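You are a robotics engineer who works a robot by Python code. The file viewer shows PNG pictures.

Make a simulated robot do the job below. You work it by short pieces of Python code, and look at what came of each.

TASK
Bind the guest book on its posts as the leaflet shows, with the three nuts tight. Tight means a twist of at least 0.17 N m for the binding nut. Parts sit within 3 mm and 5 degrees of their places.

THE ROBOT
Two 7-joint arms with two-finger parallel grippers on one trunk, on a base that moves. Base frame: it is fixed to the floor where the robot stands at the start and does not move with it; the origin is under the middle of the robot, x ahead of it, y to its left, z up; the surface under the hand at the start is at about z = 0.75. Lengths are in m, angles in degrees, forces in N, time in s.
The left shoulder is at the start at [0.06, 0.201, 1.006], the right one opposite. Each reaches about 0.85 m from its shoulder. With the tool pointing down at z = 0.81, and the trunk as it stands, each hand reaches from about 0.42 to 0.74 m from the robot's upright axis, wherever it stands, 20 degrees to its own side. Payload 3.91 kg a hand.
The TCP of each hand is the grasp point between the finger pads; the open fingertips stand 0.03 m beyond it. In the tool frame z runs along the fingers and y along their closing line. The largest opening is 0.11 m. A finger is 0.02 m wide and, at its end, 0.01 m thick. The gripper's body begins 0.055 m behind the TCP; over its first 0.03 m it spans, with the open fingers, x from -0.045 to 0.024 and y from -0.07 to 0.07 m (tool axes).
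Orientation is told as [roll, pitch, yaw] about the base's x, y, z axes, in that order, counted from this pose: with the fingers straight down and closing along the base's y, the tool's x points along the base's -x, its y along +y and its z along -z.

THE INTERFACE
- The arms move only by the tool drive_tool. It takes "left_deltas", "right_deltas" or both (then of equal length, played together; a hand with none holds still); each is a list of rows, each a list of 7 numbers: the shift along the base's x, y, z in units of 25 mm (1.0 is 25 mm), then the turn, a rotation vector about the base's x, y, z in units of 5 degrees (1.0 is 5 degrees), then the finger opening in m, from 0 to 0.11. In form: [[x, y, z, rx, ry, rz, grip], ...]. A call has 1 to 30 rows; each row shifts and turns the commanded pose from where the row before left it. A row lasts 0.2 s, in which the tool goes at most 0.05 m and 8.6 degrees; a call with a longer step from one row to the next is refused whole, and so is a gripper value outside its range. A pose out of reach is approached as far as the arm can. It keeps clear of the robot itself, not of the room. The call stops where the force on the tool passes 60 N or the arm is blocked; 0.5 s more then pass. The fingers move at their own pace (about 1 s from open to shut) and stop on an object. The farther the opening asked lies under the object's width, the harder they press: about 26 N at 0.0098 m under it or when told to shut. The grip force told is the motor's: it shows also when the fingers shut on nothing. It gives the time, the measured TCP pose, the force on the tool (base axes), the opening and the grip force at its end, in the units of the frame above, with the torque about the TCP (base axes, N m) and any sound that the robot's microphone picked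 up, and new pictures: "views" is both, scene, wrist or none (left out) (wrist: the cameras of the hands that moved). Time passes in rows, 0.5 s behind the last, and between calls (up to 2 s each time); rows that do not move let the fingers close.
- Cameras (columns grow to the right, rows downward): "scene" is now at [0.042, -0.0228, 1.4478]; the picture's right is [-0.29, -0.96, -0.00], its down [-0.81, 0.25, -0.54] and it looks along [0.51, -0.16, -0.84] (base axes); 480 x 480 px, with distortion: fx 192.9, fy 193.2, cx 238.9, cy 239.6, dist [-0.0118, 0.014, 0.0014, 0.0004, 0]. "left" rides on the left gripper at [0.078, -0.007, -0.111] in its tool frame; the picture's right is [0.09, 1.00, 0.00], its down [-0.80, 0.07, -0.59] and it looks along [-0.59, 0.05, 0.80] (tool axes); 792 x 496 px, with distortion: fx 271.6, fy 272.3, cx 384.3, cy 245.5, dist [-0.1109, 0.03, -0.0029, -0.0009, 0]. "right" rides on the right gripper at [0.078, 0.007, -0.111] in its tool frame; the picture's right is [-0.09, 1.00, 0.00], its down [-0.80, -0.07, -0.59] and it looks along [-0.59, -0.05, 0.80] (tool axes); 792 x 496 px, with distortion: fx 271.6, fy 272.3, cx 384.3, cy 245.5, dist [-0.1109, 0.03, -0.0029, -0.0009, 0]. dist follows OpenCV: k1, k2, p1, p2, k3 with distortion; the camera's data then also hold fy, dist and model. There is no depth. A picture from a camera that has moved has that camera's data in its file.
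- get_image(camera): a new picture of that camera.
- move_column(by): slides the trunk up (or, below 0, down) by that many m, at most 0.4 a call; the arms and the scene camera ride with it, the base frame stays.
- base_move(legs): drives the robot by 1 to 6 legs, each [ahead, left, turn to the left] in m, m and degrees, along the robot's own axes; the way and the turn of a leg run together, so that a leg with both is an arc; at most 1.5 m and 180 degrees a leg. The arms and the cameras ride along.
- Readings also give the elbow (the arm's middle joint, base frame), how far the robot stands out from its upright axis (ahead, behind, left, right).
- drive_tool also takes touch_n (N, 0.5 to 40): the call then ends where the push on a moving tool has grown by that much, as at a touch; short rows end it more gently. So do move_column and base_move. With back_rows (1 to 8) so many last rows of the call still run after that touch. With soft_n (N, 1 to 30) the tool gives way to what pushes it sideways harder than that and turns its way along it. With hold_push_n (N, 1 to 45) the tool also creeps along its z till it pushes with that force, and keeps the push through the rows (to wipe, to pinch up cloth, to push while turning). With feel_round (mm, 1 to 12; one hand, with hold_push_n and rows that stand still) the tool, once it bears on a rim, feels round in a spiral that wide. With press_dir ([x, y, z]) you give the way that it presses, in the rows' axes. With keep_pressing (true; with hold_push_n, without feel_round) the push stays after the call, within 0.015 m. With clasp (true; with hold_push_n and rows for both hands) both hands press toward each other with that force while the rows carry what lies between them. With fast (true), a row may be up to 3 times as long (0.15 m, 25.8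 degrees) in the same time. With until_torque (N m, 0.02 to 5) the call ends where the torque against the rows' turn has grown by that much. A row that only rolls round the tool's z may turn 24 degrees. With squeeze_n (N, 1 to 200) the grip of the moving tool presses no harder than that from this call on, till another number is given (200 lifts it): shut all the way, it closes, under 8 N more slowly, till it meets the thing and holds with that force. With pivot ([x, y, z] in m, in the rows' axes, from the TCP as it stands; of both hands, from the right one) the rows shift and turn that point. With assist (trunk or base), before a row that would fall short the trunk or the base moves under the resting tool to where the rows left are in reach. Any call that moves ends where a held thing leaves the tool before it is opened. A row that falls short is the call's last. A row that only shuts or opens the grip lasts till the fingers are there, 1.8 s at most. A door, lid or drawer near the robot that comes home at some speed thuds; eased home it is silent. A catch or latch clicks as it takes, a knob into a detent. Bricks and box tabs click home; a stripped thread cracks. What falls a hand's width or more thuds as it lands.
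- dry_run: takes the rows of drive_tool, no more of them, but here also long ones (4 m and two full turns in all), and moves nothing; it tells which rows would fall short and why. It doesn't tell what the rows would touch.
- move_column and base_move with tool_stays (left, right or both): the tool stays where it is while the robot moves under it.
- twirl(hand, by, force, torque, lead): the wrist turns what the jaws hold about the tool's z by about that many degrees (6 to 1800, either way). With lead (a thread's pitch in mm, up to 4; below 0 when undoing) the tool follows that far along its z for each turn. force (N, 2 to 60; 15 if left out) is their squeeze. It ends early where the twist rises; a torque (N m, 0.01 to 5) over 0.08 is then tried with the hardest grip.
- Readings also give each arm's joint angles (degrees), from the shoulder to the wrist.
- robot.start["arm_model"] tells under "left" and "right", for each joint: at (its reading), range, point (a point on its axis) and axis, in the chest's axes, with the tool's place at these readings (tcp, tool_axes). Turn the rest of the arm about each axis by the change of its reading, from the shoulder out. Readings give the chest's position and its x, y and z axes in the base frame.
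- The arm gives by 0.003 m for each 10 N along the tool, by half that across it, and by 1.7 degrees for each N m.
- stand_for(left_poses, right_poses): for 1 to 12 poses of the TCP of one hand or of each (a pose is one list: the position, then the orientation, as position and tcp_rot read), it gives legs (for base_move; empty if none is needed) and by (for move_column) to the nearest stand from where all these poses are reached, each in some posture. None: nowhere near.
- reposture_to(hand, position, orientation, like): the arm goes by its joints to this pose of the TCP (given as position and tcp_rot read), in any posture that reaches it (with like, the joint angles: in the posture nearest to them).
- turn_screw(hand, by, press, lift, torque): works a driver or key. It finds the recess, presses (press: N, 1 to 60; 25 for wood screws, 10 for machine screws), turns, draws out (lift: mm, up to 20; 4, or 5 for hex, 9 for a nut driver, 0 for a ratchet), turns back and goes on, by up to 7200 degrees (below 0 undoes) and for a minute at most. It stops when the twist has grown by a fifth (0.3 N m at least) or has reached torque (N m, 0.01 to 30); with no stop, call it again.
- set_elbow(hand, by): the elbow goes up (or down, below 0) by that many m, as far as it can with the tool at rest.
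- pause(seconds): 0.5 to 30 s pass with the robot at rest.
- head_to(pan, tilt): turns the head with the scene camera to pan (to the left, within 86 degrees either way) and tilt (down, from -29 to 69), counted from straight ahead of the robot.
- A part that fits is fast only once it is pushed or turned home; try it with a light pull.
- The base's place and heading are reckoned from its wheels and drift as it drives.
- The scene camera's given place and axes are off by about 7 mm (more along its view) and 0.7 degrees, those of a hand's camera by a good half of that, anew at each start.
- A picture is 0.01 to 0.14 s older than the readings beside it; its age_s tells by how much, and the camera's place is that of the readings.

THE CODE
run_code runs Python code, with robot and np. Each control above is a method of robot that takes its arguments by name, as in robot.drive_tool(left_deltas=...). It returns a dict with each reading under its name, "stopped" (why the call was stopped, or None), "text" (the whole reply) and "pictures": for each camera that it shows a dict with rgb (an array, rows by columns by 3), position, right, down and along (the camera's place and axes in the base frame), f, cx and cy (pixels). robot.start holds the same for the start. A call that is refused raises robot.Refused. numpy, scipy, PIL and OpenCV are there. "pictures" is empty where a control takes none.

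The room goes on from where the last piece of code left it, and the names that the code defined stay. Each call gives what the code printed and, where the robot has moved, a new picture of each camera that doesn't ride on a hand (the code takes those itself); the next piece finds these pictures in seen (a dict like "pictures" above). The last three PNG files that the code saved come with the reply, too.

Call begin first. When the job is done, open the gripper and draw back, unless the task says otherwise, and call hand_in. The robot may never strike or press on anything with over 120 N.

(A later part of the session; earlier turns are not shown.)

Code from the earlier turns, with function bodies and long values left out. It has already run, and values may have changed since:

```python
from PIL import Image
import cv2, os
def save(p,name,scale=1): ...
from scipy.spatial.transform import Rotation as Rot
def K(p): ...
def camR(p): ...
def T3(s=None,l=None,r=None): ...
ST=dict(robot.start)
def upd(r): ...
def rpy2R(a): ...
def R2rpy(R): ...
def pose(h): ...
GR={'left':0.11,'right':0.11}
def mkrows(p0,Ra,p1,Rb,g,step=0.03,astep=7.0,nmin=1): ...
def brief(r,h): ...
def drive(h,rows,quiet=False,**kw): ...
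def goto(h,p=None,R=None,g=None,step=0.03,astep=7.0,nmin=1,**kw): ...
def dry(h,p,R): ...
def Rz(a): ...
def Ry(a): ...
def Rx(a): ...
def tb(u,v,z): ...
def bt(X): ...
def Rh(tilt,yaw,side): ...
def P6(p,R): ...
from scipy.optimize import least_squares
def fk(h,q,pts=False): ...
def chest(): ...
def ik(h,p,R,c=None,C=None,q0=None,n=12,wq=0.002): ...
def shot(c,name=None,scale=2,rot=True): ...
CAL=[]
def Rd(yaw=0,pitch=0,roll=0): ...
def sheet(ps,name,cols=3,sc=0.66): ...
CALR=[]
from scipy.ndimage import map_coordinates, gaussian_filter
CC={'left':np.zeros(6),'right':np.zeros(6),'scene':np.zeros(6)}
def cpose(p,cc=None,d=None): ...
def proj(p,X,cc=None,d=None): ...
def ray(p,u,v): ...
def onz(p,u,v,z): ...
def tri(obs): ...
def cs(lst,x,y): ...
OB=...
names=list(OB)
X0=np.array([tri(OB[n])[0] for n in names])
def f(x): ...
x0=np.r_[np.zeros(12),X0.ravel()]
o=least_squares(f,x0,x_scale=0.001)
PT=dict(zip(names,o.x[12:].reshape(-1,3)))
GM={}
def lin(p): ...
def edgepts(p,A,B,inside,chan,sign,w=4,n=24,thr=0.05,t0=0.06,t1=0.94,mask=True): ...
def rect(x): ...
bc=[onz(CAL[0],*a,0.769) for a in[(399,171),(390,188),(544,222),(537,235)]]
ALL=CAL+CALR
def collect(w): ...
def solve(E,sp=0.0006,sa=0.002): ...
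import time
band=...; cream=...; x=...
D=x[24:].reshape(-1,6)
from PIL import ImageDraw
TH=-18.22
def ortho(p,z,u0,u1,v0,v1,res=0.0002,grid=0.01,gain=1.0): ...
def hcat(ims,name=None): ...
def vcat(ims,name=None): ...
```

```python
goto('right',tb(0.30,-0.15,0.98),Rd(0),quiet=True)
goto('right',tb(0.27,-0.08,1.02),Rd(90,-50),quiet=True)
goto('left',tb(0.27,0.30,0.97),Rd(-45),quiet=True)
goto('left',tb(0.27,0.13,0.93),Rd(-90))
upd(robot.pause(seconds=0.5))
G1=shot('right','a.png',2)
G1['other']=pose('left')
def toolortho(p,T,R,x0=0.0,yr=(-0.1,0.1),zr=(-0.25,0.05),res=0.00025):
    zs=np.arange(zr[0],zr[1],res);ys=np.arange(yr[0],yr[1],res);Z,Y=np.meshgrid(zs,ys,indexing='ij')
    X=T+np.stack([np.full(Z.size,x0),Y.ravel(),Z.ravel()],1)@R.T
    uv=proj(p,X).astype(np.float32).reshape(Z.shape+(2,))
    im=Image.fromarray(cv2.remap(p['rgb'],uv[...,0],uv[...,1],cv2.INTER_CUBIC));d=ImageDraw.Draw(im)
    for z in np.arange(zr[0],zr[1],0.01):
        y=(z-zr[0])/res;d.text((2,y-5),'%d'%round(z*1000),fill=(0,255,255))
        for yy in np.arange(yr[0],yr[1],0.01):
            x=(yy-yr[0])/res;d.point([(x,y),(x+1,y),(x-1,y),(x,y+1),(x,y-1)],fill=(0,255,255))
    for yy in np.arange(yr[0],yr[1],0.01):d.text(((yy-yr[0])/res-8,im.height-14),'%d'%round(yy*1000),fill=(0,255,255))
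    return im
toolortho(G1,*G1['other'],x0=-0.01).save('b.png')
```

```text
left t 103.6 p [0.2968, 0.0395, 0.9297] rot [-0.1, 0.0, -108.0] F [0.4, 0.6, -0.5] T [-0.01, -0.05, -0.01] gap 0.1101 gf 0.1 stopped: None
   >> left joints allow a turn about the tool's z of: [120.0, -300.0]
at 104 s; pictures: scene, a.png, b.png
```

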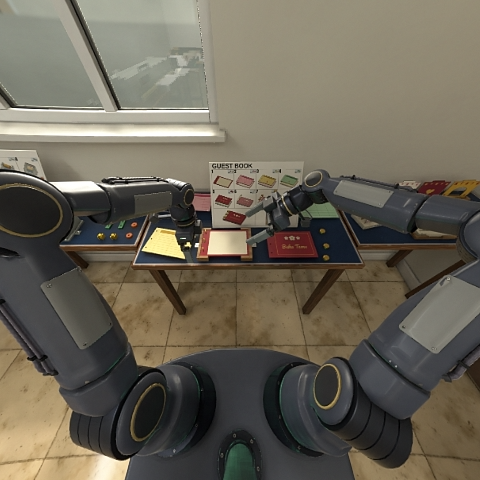

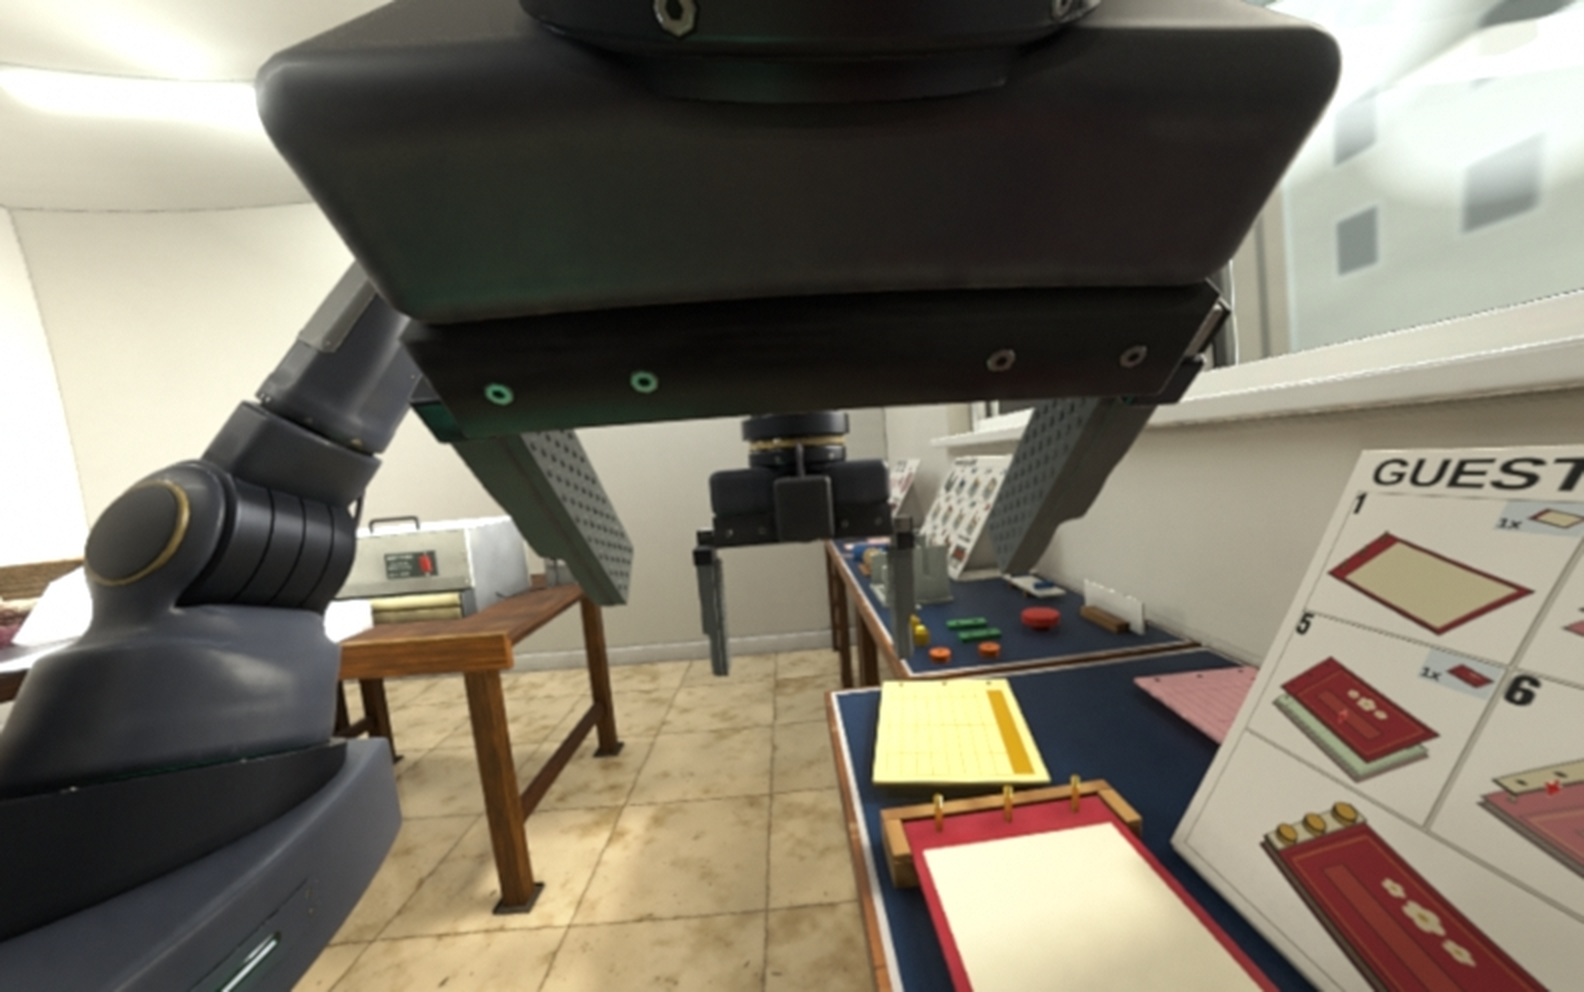

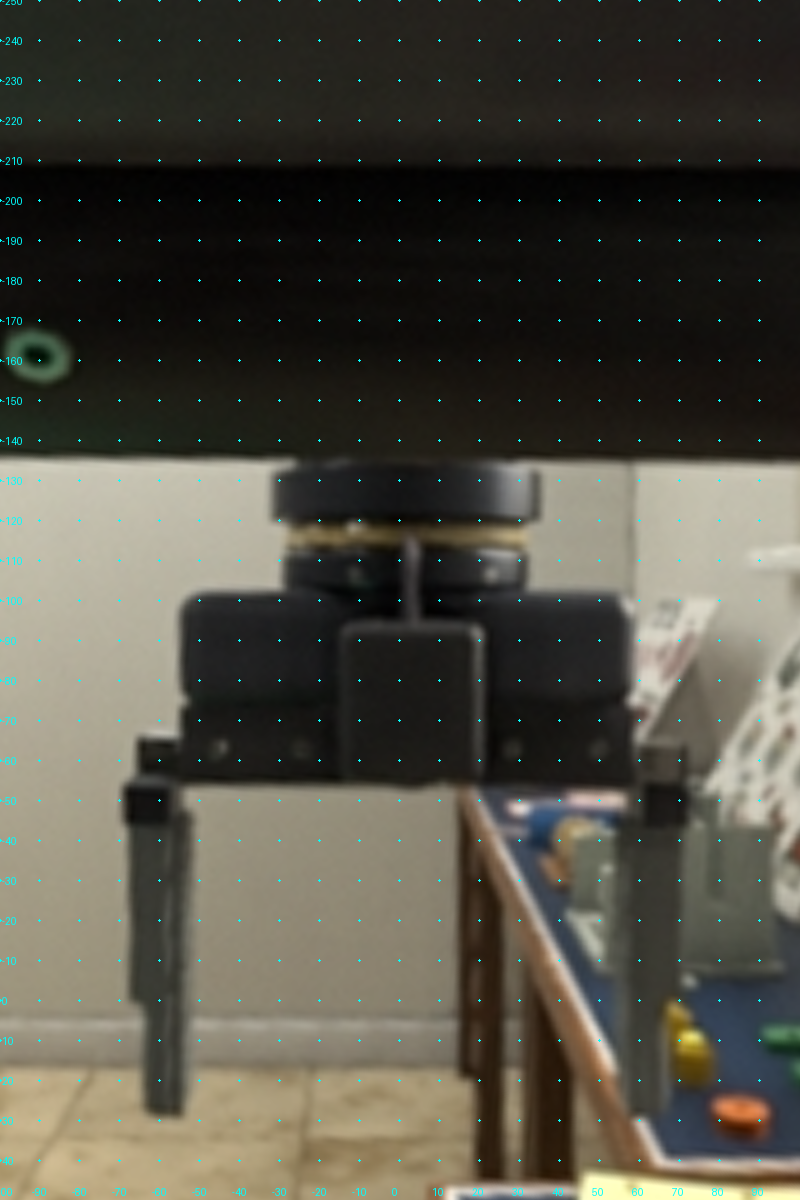

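```python
goto('right',tb(0.27,-0.08,1.12),Rd(90,-62),quiet=True)
G2=shot('right');G2['other']=pose('left')
toolortho(G2,*G2['other'],x0=0.0,yr=(-0.15,0.15),zr=(-0.32,0.04),res=0.0004).save('a.png')
print(ST['left_joint angles'])
goto('right',tb(0.27,-0.25,1.0),Rd(30,-10),quiet=True)
goto('left',tb(0.40,0.25,0.95),Rd(0,-15),quiet=True)
goto('left',tb(0.54,0.25,0.90),Rd(0,-32))
upd(robot.pause(seconds=0.5))
PK1=shot('left','b.png',2)
ortho(PK1,0.769,0.58,0.82,0.06,0.36,res=0.0003).save('c.png')
```

```text
[-8.1, 31.2, 3.3, 94.2, -24.5, 61.0, -65.1]
left t 113.6 p [0.5908, 0.0696, 0.906] rot [-0.2, -31.5, -18.1] F [0.0, 1.2, 0.1] T [0.02, -0.02, -0.02] gap 0.1101 gf 0.0 stopped: None
   >> left joints allow a turn about the tool's z of: [180.0, -200.0]
at 114 s; pictures: scene, a.png, b.png, c.png
```

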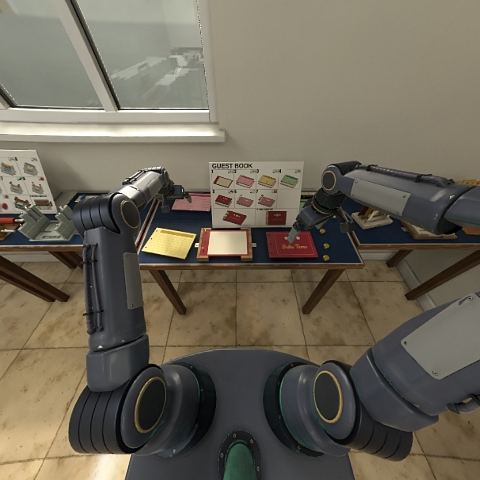

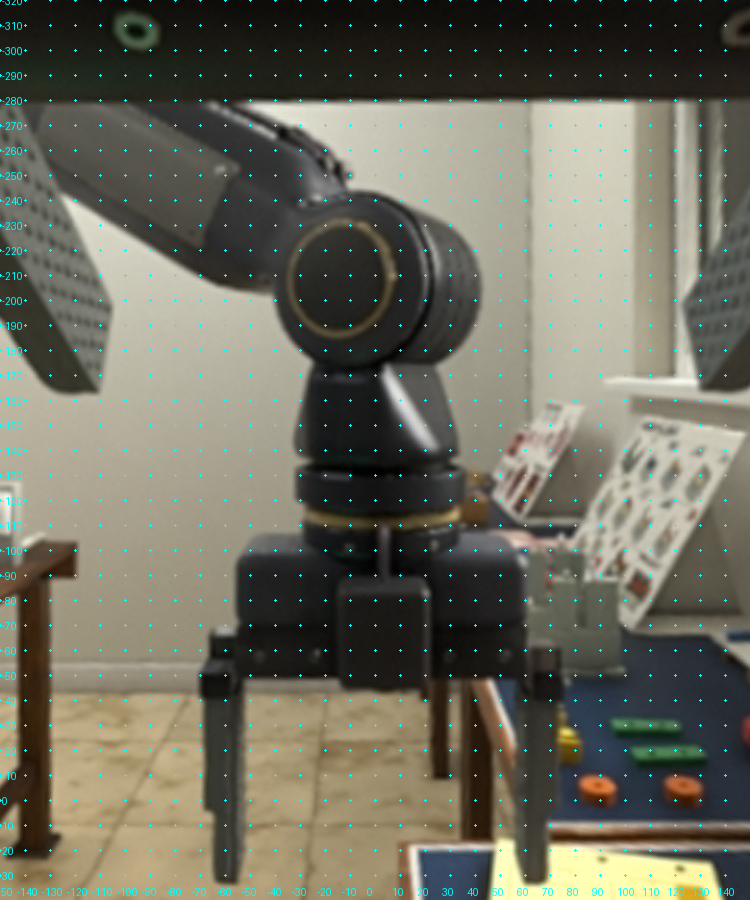

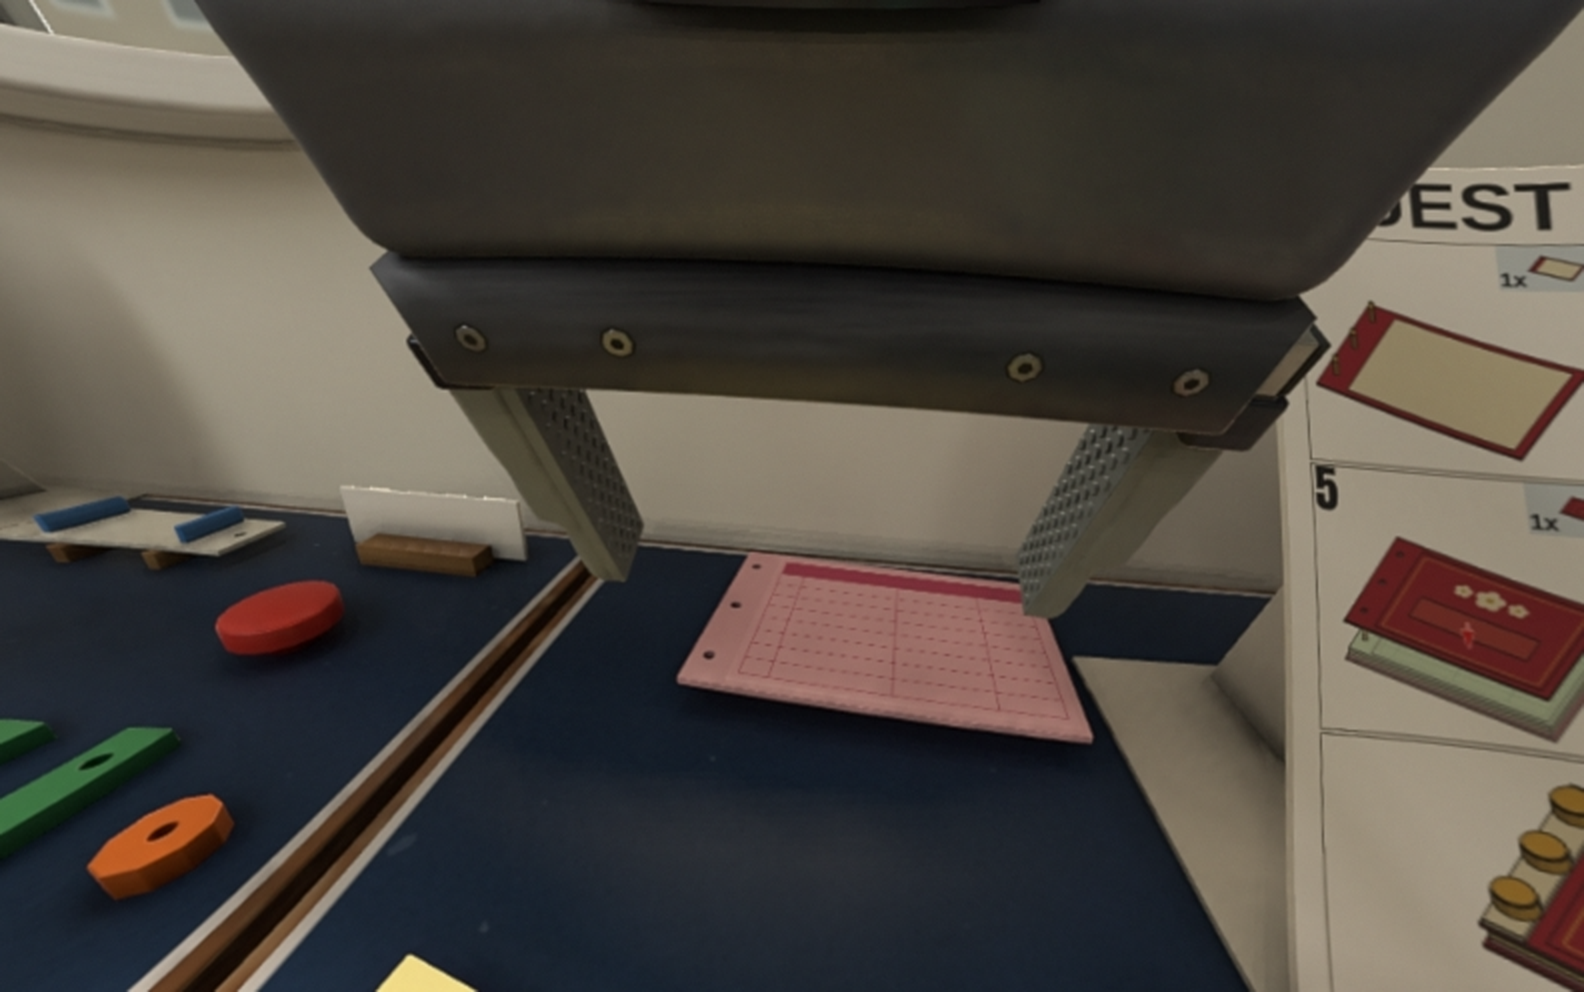

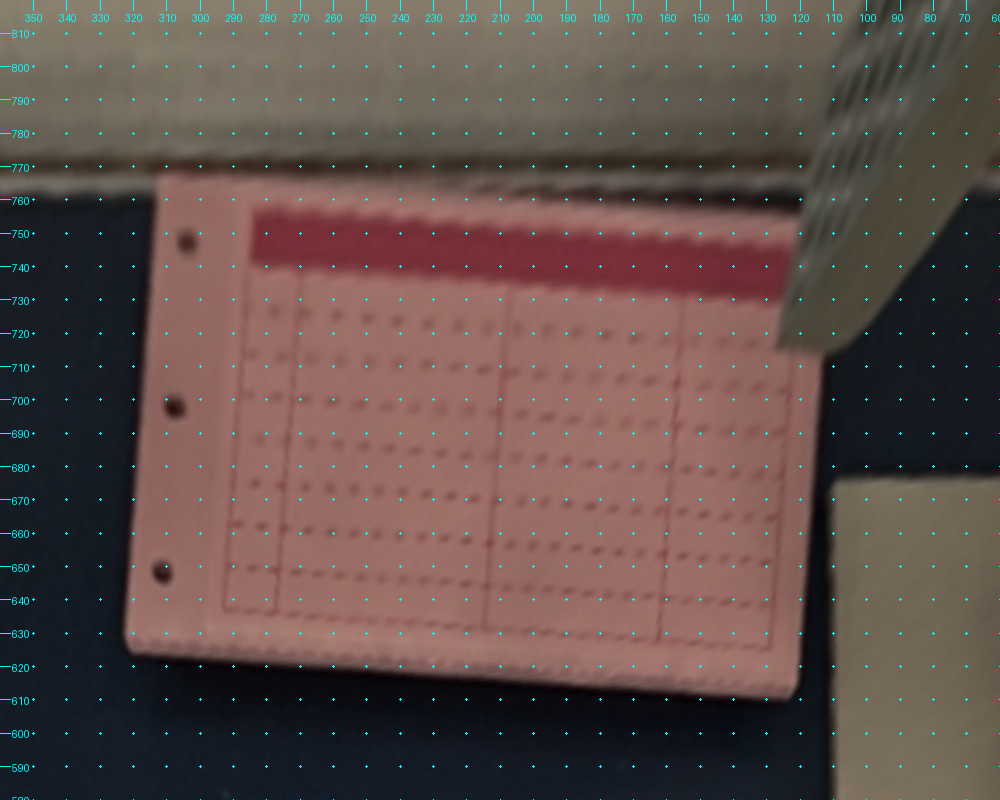

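```python
def perr(h,p,R):
    p0,Ra=pose(h);return (p0-p)*1000,Rot.from_matrix(Ra@R.T).as_rotvec(degrees=True)
def settle(h,p,R,tol=0.8,atol=0.3,n=3,**kw):
    for i in range(n):
        e,a=perr(h,p,R)
        if np.linalg.norm(e)<tol and np.linalg.norm(a)<atol:break
        p0,Ra=pose(h);rows=mkrows(p0,Ra,np.array(p),R,GR[h],0.005,2)+[[0,0,0,0,0,0,GR[h]]]
        r=drive(h,rows,quiet=True,**kw)
        if r['stopped']:break
    e,a=perr(h,p,R);print('  settle',h,i,'err mm',bt(e).round(1),'deg',bt(a).round(2),'F',ST[h+'_ft_force'])
pk_edge=tb(0.620,0.2222,0.767);pk_yaw=-4.2
ud=Rz(TH+pk_yaw)@np.array([1,0,0.])
def tipT(tip,R,side,g=0.11): return tip-R@np.array([0,-side*(g/2+0.010),0.03])
Rin=Rh(7,pk_yaw,1)
goto('left',tb(0.50,0.24,0.92),Rh(30,pk_yaw,1),astep=6)
tip=pk_edge-0.03*ud;tip[2]=0.775
T=tipT(tip,Rin,1);print(bt(T))
goto('left',T,Rin,step=0.012,astep=3)
print(perr('left',T,Rin))
for i in range(2):
    drive('left',[[0,0,0,0,0,0,0.11]]*2,quiet=True);print(perr('left',T,Rin))
settle('left',T,Rin)
print(ST['left_joint angles'],ST['chest position'])
A1=shot('left','a.png',2)
```

```text
left t 118.0 p [0.5512, 0.0684, 0.9163] rot [60.1, 0.0, -112.8] F [-0.2, -0.1, 0.6] T [0.0, -0.04, -0.02] gap 0.1101 gf 0.1 stopped: None
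   >> left joints allow a turn about the tool's z of: [210.0, -360.0]
[0.5683 0.226  0.8432]
left t 120.3 p [0.6105, 0.0382, 0.8443] rot [82.8, 0.2, -112.4] F [-0.3, -0.1, -0.3] T [-0.02, 0.03, -0.01] gap 0.1101 gf 0.0 stopped: None
   >> left joints allow a turn about the tool's z of: [170.0, -360.0]
(array([0.0458, 1.2166, 1.1284]), array([0.2611, 0.1086, 0.0203]))
(array([0.0458, 1.1166, 1.2284]), array([0.1687, 0.1468, 0.0202]))
(array([0.1458, 1.1166, 1.3284]), array([0.1687, 0.1468, 0.0202]))
  settle left 2 err mm [ 0.   0.8 -2.1] deg [ 0.09 -0.11 -0.08] F [-0.2, -0.1, 0.3]
[-5.0, 74.0, -34.0, 67.8, -13.6, -46.8, -69.0] [-0.2111, 0.0371, 1.0055]
at 123 s; pictures: scene, a.png
```

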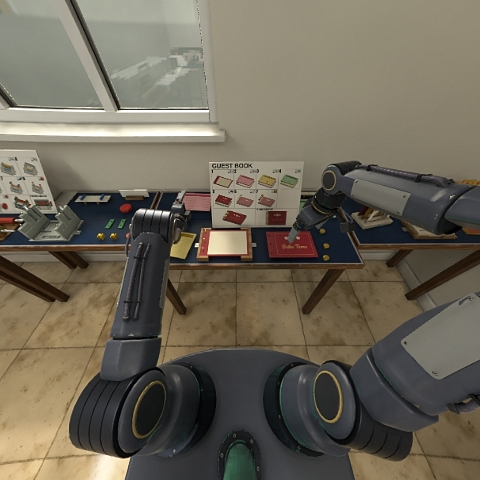

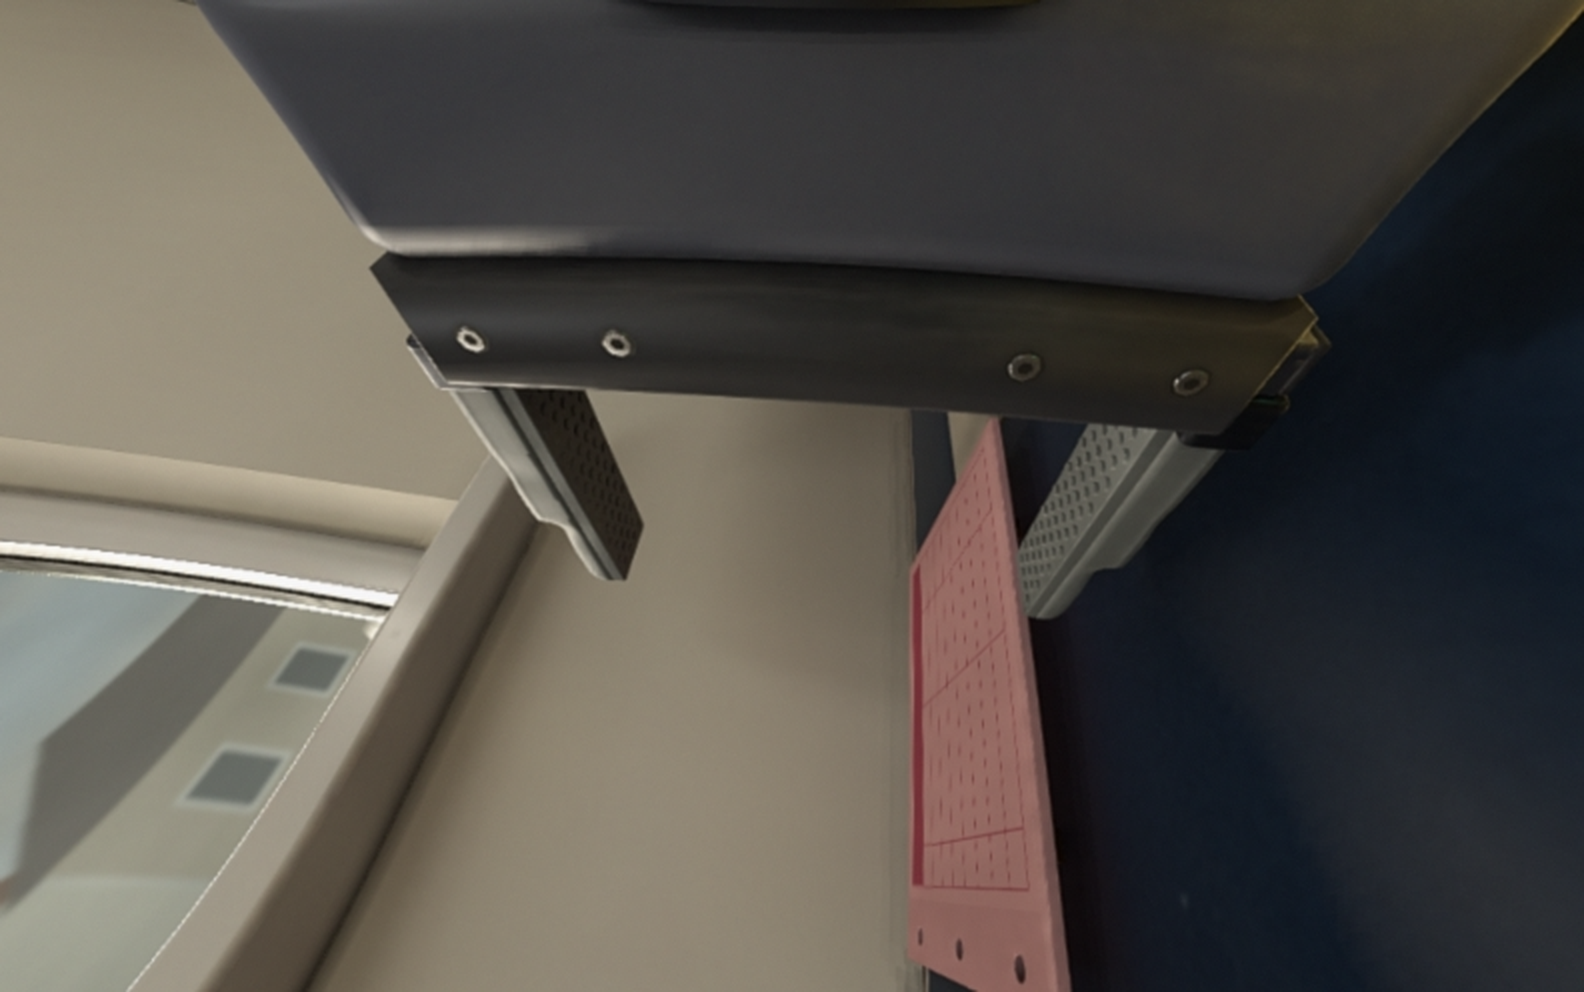

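```python
CAMOFF={'left':(np.array([0.0777,-0.007,-0.111]),None),'right':(np.array([0.0777,0.007,-0.111]),None)}
def step(h,d,rv=(0,0,0),g=None,n=1,hold=1,quiet=True,**kw):
    if g is None:g=GR[h]
    d=Rz(TH)@np.array(d,float)/1000/0.025/n;rv=Rz(TH)@np.array(rv,float)/5/n
    return drive(h,[[float(x) for x in list(d)+list(rv)]+[g]]*n+[[0,0,0,0,0,0,g]]*hold,quiet=quiet,**kw)
def fkpos(h):
    c,C=chest();T,Rt=fk(h,ST[h+'_joint angles']);return C@T+c
def log(h):
    p=shot(h);print(bt(pose(h)[0])*1000,bt(p['position'])*1000,(bt(fkpos(h))*1000).round(1),ST['chest position'],ST[h+'_tcp_rot'])
    return p
TS=[log('left')]
for d in[1,1,1,1,-1,-1,-1,-1]:
    step('left',(0,0,d));TS.append(log('left'))
```

```text
[568.2938 226.7553 841.1   ] [462.6437 311.6799 847.7   ] [567.4 227.5 842.3] [-0.2111, 0.0371, 1.0055] [83.1, 0.1, -112.5]
[567.8165 225.9665 842.2   ] [462.6762 311.9011 848.5   ] [567.2 228.1 842.4] [-0.2111, 0.0371, 1.0055] [83.1, 0.1, -112.5]
[569.0501 226.0567 842.    ] [462.2396 313.5472 849.9   ] [567.3 228.1 843.4] [-0.2111, 0.0371, 1.0055] [83.2, 0.1, -112.3]
[568.9563 226.3417 841.8   ] [462.1771 313.7371 849.7   ] [567.3 228.1 843.4] [-0.2111, 0.0371, 1.0055] [83.1, 0.1, -112.4]
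[568.164  225.8703 845.7   ] [463.2148 312.1837 852.2   ] [567.  227.4 845.4] [-0.2111, 0.0371, 1.0055] [83.3, 0.2, -112.4]
[567.3103 225.9051 844.3   ] [463.1151 310.8876 851.2   ] [566.4 227.1 844.3] [-0.2111, 0.0371, 1.0055] [82.9, 0.1, -112.4]
[566.9952 226.2225 843.2   ] [460.7452 311.3708 849.2   ] [566.5 228.  843.5] [-0.2111, 0.0371, 1.0055] [82.9, 0.1, -112.4]
[567.9115 225.9977 841.9   ] [462.5487 311.6486 847.    ] [566.  227.  841.5] [-0.2111, 0.0371, 1.0055] [82.9, 0.1, -112.4]
[566.2654 225.5612 840.3   ] [461.8537 311.841  847.    ] [566.1 227.8 841. ] [-0.2111, 0.0371, 1.0055] [82.9, 0.1, -112.4]
at 128 s; pictures: scene
```

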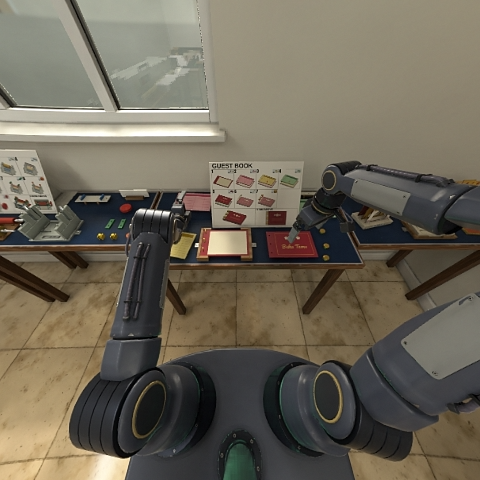

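```python
def track(p0,p1,u,v,w=12):
    a=cv2.cvtColor(p0['rgb'],cv2.COLOR_RGB2GRAY).astype(np.float32);b=cv2.cvtColor(p1['rgb'],cv2.COLOR_RGB2GRAY).astype(np.float32)
    q,st,e=cv2.calcOpticalFlowPyrLK(a.astype(np.uint8),b.astype(np.uint8),np.array([[[u,v]]],np.float32),None,winSize=(2*w+1,2*w+1),maxLevel=1,criteria=(3,50,0.001))
    return q[0,0]-[u,v]
for p in TS: print(track(TS[0],p,791-1015/2,495-885/2),track(TS[0],p,791-915/2,495-575/2),track(TS[0],p,791-330/2,495-665/2))
```

```text
[0. 0.] [0. 0.] [0. 0.]
[-1.4189 -0.1469] [-0.7167 -0.2728] [-0.3472 -0.0447]
[-2.9088  0.6421] [-1.6608  0.1586] [-0.2252 -0.2238]
[-1.7754  1.2156] [-1.3574  0.5086] [0.9088 0.016 ]
[-204.6313    9.3099] [-3.5219 -0.7902] [-2.0558 -0.2579]
[-4.1693 -0.7051] [-2.1509 -0.9171] [-0.95   -0.1933]
[-1.6602 -0.7777] [-1.0771 -0.7024] [-0.2939 -0.1219]
[-0.7661 -0.7334] [-0.2955 -1.0273] [-1.124  -0.0557]
[ 2.0668 -1.007 ] [ 0.8299 -0.8224] [ 0.4479 -0.1246]
at 128 s; pictures: none, as the robot has not moved
```

```python
def tippos(h,side,g=None):
    T,R=pose(h);g=ST[h+'_finger_gap'] if g is None else g
    return T+R@np.array([0,-side*(g/2+0.010),0.03])
tip=pk_edge-0.015*ud;tip[2]=0.758
goto('left',tipT(tip,Rin,1),Rin,step=0.005,touch_n=4)
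print(bt(tippos('left',1)))
r=step('left',(0,0,-12),n=12,hold=0,touch_n=2.5,quiet=False)
print(bt(tippos('left',1)),bt(fkpos('left')-pose('left')[0]))
A1=shot('left','a.png',2)
```

```text
left t 129.3 p [0.6255, 0.031, 0.8266] rot [83.1, -0.4, -112.4] F [-0.2, -1.3, -0.3] T [0.02, -0.01, -0.02] gap 0.1101 gf 0.1 stopped: None
   >> left joints allow a turn about the tool's z of: [170.0, -360.0]
[0.6063 0.2229 0.7584]
left t 131.8 p [0.6252, 0.0318, 0.8191] rot [83.1, -0.3, -112.3] F [0.5, -0.1, 0.6] T [-0.02, -0.02, 0.01] gap 0.1095 gf 0.1 stopped: stopped in row 10 (left hand): the force on the tool changed by as much as was asked; the commanded pose now lies on the row's line, as far along as the tool got
   >> left joints allow a turn about the tool's z of: [170.0, -360.0] | stopped in row 10 (left hand): the force on the tool changed by as much as was asked; the commanded pose now lies on the row's line, as far along as the tool got
[0.6058 0.2238 0.7512] [-0.0002  0.0011  0.0003]
at 132 s; pictures: scene, a.png
```

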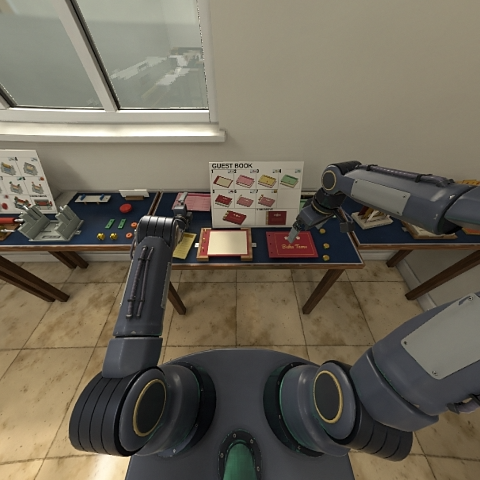

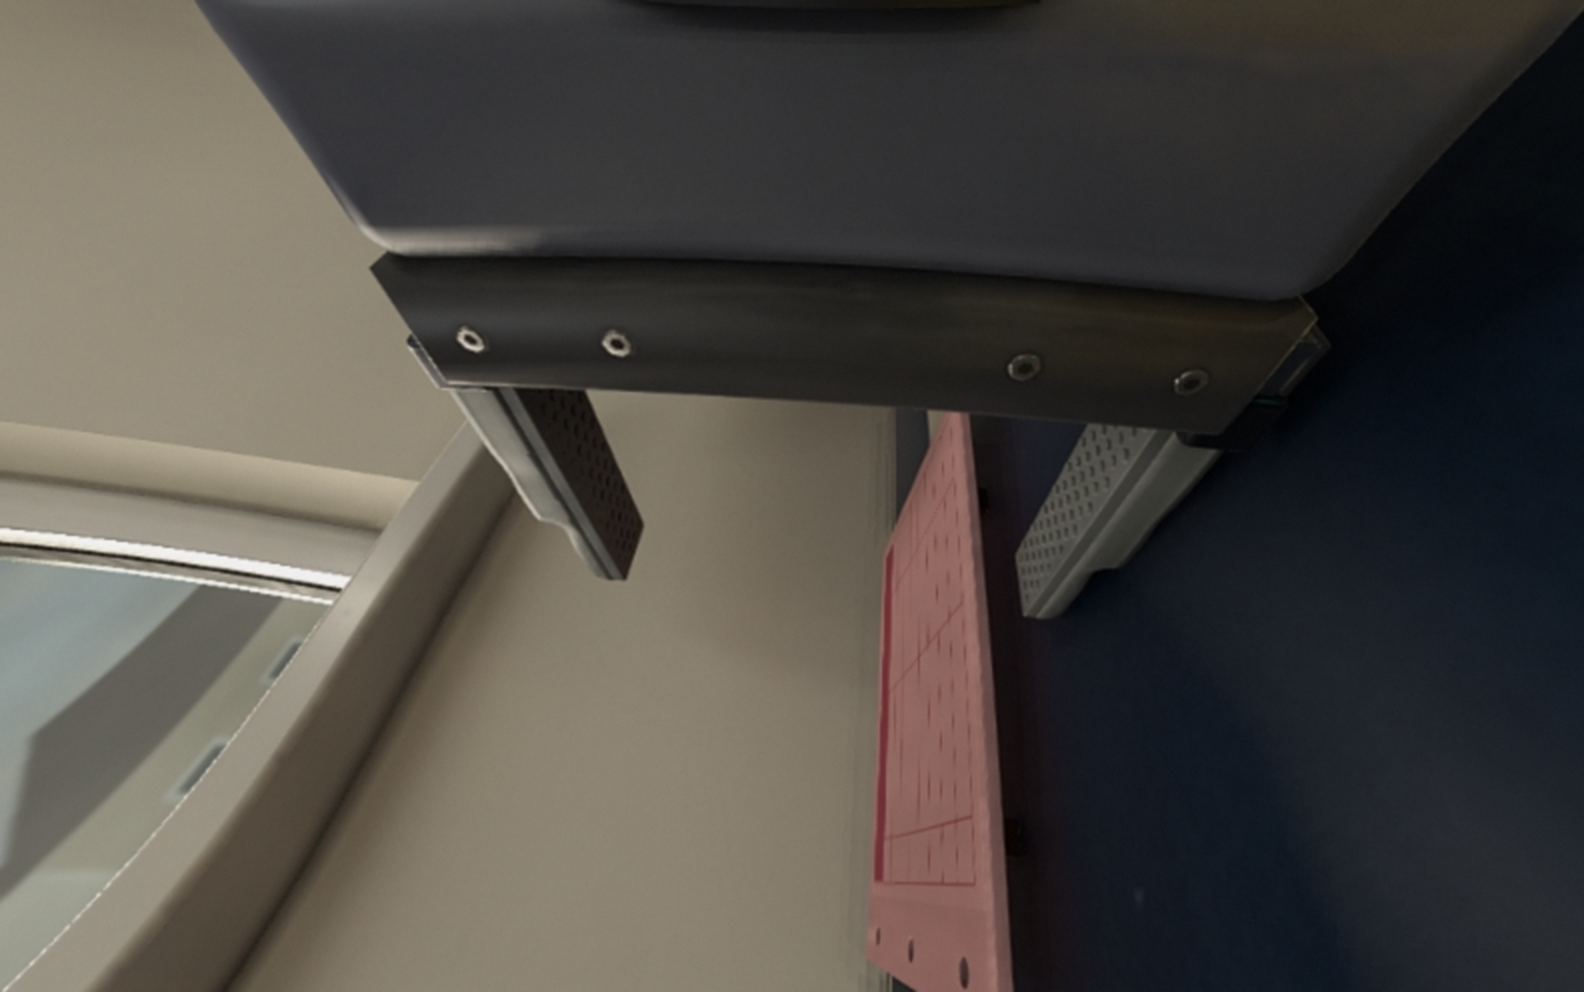

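```python
d=bt(ud)*38;d[2]=0.8
r=step('left',d,n=10,touch_n=4,quiet=False)
print(bt(tippos('left',1)))
A2=shot('left','a.png',2)
print(bt(onz(A1,791-964/2,495-971/2,0.769)))
```

```text
left t 134.2 p [0.6605, 0.0156, 0.8206] rot [83.1, -0.5, -112.4] F [0.7, -1.0, 0.8] T [-0.07, 0.01, 0.05] gap 0.1099 gf 0.0 stopped: None
   >> left joints allow a turn about the tool's z of: [170.0, -360.0]
[0.6444 0.2191 0.7525]
[0.645  0.3126 0.769 ]
at 134 s; pictures: scene, a.png
```

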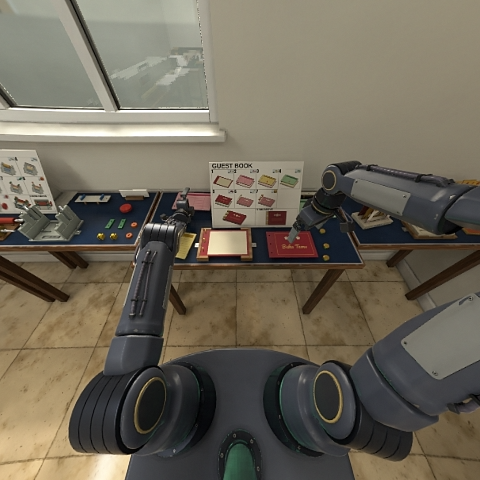

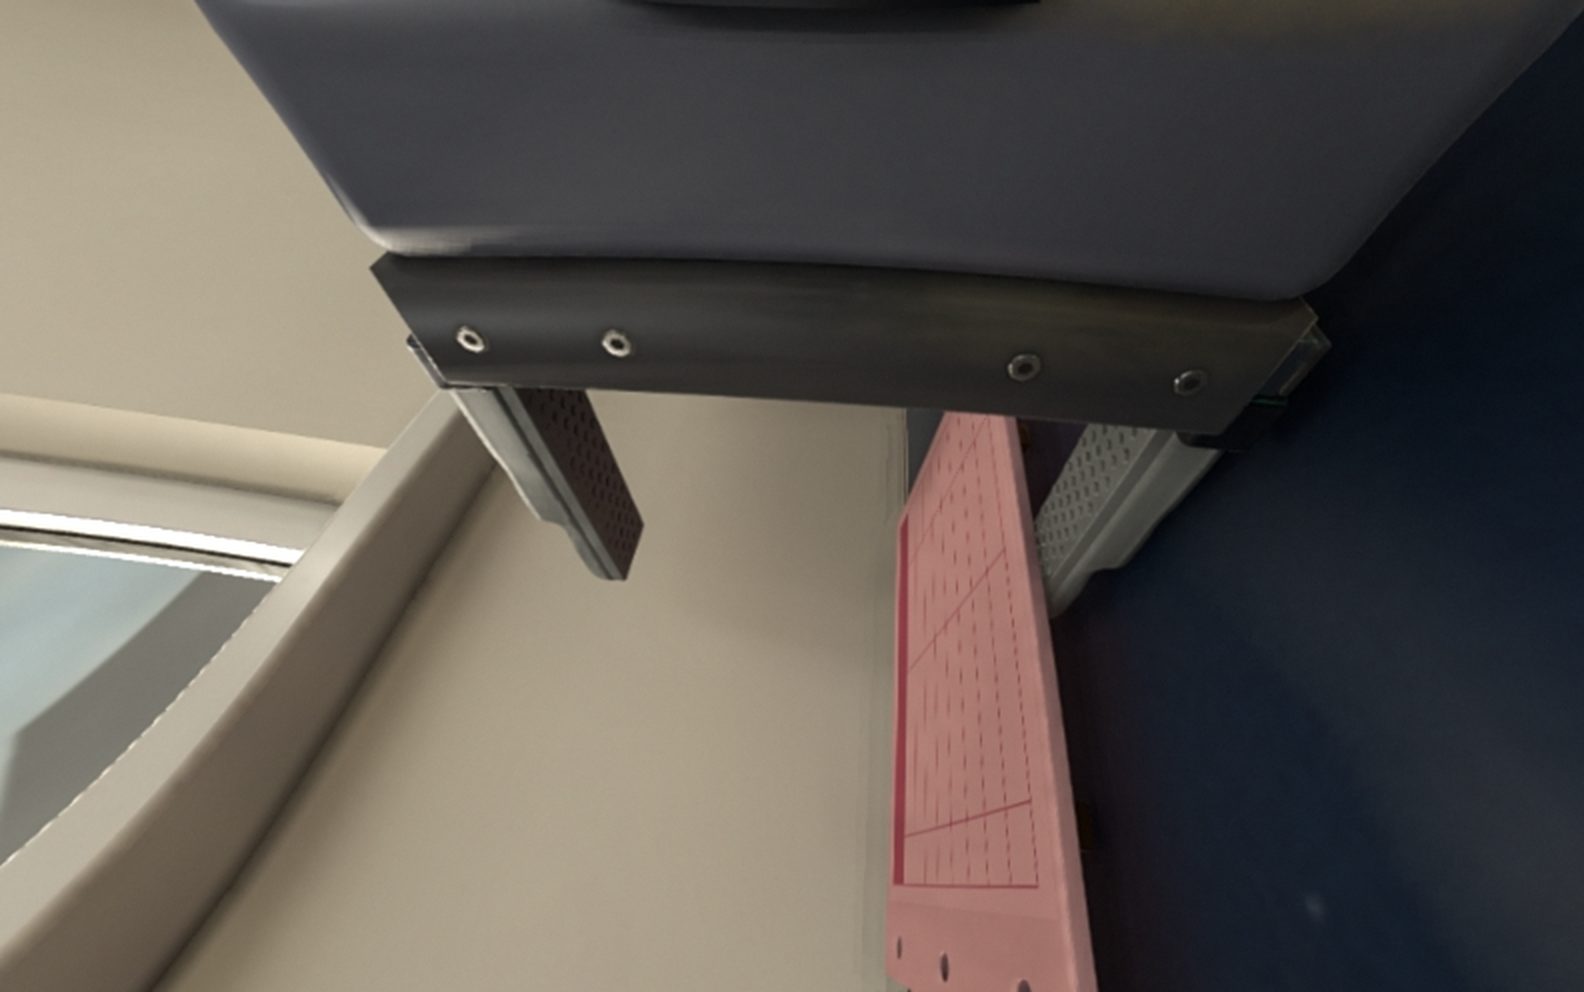

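```python
print(bt(onz(A1,791-1021/2,495-853/2,0.75)),bt(onz(A1,791-1021/2,495-820/2,0.75)),bt(onz(A1,791-988/2,495-510/2,0.75)))
def arcplan(edge,yaw,side,L=0.115,d=0.024,send=15.5,zb=0.765):
    ud=Rz(TH+yaw)@np.array([1,0,0.]);P=edge+L*ud;P[2]=zb;out=[]
    for s,a,g in [(3,8,0.11)]+[(3+(send-3)*k,8+(send-8)*k,0.11-0.098*k) for k in np.linspace(0,1,9)[1:]]:
        E=P-L*np.cos(np.radians(s))*ud+np.array([0,0,L*np.sin(np.radians(s))])
        R=Rh(a,yaw,side);T=E-R@np.array([0,-side*g/2,0.03-d])
        cl=[(T+R@np.array([0,-side*y,z]))[2] for y,z in[(0.055,-0.055),(g/2+0.016,-0.045),(g/2+0.01,0.03)]]
        out.append((T,R,g,cl))
    return out
def runplan(h,plan):
    Tp,Rp=pose(h)
    for T,R,g,cl in plan:
        rows=mkrows(Tp,Rp,T,R,g,0.004,1.0,2);Tp,Rp=T,R
        r=drive(h,rows,quiet=True);print(bt(pose(h)[0]),bt(T),ST[h+'_finger_gap'],ST[h+'_ft_force'])
        if r['stopped'] or np.linalg.norm(ST[h+'_ft_force'])>6:print('halt');return False
    return True
plan=arcplan(pk_edge,pk_yaw,1)
for T,R,g,cl in plan:print(bt(T),round(g,4),np.round(cl,4))
ok=runplan('left',plan)
A3=shot('left','a.png',2)
```

```text
[0.6473 0.285  0.75  ] [0.6451 0.277  0.75  ] [0.6406 0.1668 0.75  ]
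[0.6219 0.2221 0.8263] 0.11 [0.7795 0.7623 0.7578]
[0.622  0.2221 0.8234] 0.0978 [0.7776 0.7663 0.7605]
[0.6221 0.222  0.8204] 0.0855 [0.7757 0.7703 0.7633]
[0.622  0.2221 0.8175] 0.0732 [0.7738 0.7742 0.7661]
[0.6218 0.2221 0.8146] 0.061 [0.7719 0.7782 0.7688]
[0.6215 0.2221 0.8117] 0.0488 [0.7701 0.7822 0.7715]
[0.6211 0.2221 0.8088] 0.0365 [0.7683 0.7861 0.7743]
[0.6206 0.2222 0.8059] 0.0242 [0.7665 0.79   0.777 ]
[0.62   0.2222 0.8031] 0.012 [0.7648 0.7939 0.7797]
[0.6208 0.2238 0.8248] [0.6219 0.2221 0.8263] 0.11 [-0.6, 1.4, -0.9]
[0.6221 0.2227 0.8238] [0.622  0.2221 0.8234] 0.0982 [-0.5, -1.4, -0.2]
[0.6218 0.223  0.8219] [0.6221 0.222  0.8204] 0.0852 [0.8, 1.2, -0.2]
[0.6205 0.225  0.8187] [0.622  0.2221 0.8175] 0.0735 [0.7, 0.0, 0.5]
[0.6207 0.223  0.816 ] [0.6218 0.2221 0.8146] 0.0614 [0.7, -0.4, 0.3]
[0.6206 0.2242 0.8132] [0.6215 0.2221 0.8117] 0.0483 [0.1, -0.2, -0.1]
[0.6222 0.2233 0.8122] [0.6211 0.2221 0.8088] 0.0366 [0.1, -0.1, -0.5]
[0.6199 0.2246 0.8082] [0.6206 0.2222 0.8059] 0.0243 [0.6, 0.7, -0.4]
[0.6206 0.2236 0.8045] [0.62   0.2222 0.8031] 0.0125 [-0.7, 0.3, -0.7]
at 143 s; pictures: scene, a.png
```

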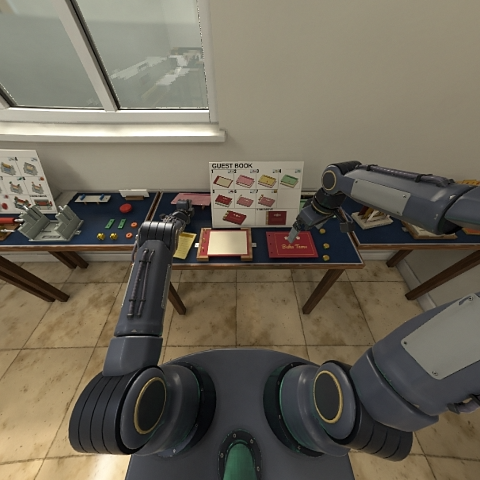

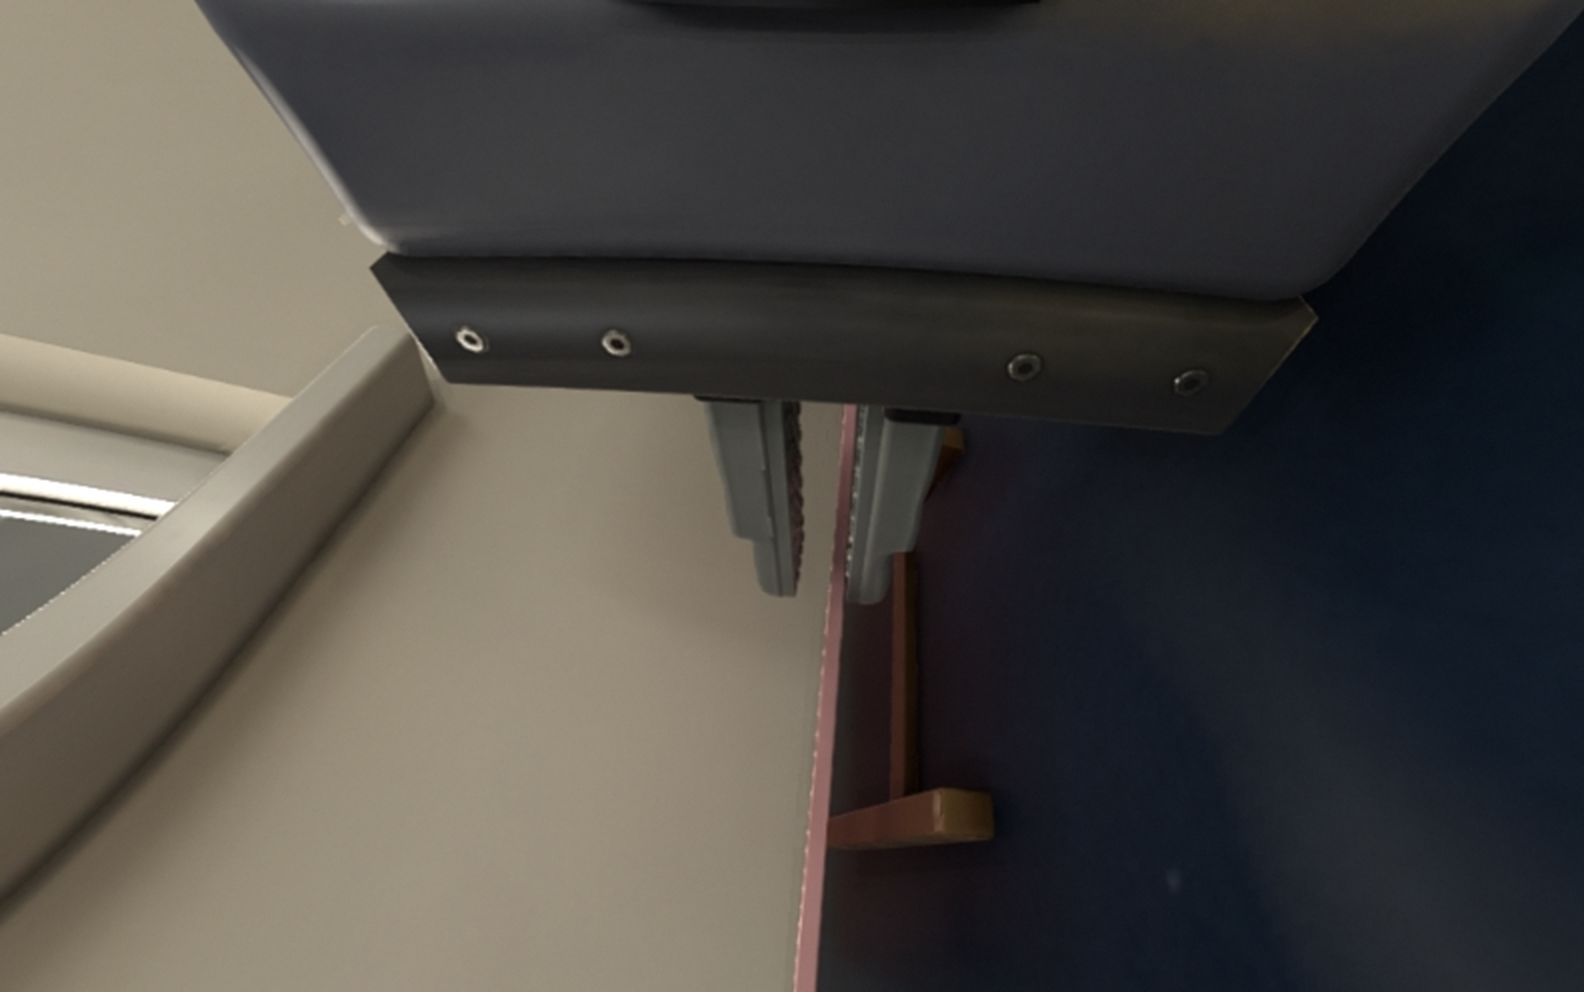

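```python
step('left',(0,0,-2),g=0.0,hold=4,quiet=False)
step('left',(0,3,12),n=4,quiet=False)
T,R=pose('left')
goto('left',T+tb(-0.01,0.015,0.03),Rh(4,pk_yaw,1),step=0.006,astep=1.5)
r=upd(robot.pause(seconds=1.0));brief(r,'left')
A4=shot('left','a.png',2)
```

```text
left t 144.0 p [0.6585, 0.0184, 0.8018] rot [74.6, 0.2, -112.5] F [0.1, -0.3, 0.1] T [0.04, 0.05, 0.01] gap 0.0034 gf 26.3 stopped: None
   >> left joints allow a turn about the tool's z of: [190.0, -360.0]
left t 145.1 p [0.6591, 0.0218, 0.8139] rot [74.6, 0.2, -112.5] F [-0.5, 0.1, -1.2] T [0.01, 0.06, 0.0] gap 0.0034 gf 25.8 stopped: None
   >> left joints allow a turn about the tool's z of: [190.0, -360.0]
left t 147.2 p [0.6535, 0.0406, 0.8437] rot [86.4, -0.2, -112.5] F [0.1, 0.4, -1.1] T [0.04, 0.07, 0.03] gap 0.0034 gf 26.1 stopped: None
   >> left joints allow a turn about the tool's z of: [170.0, -360.0]
left t 148.2 p [0.6535, 0.0404, 0.8435] rot [86.3, 0.0, -112.5] F [0.5, -0.8, -0.6] T [0.02, 0.11, -0.01] gap 0.0034 gf 26.2 stopped: None
at 148 s; pictures: scene, a.png
```

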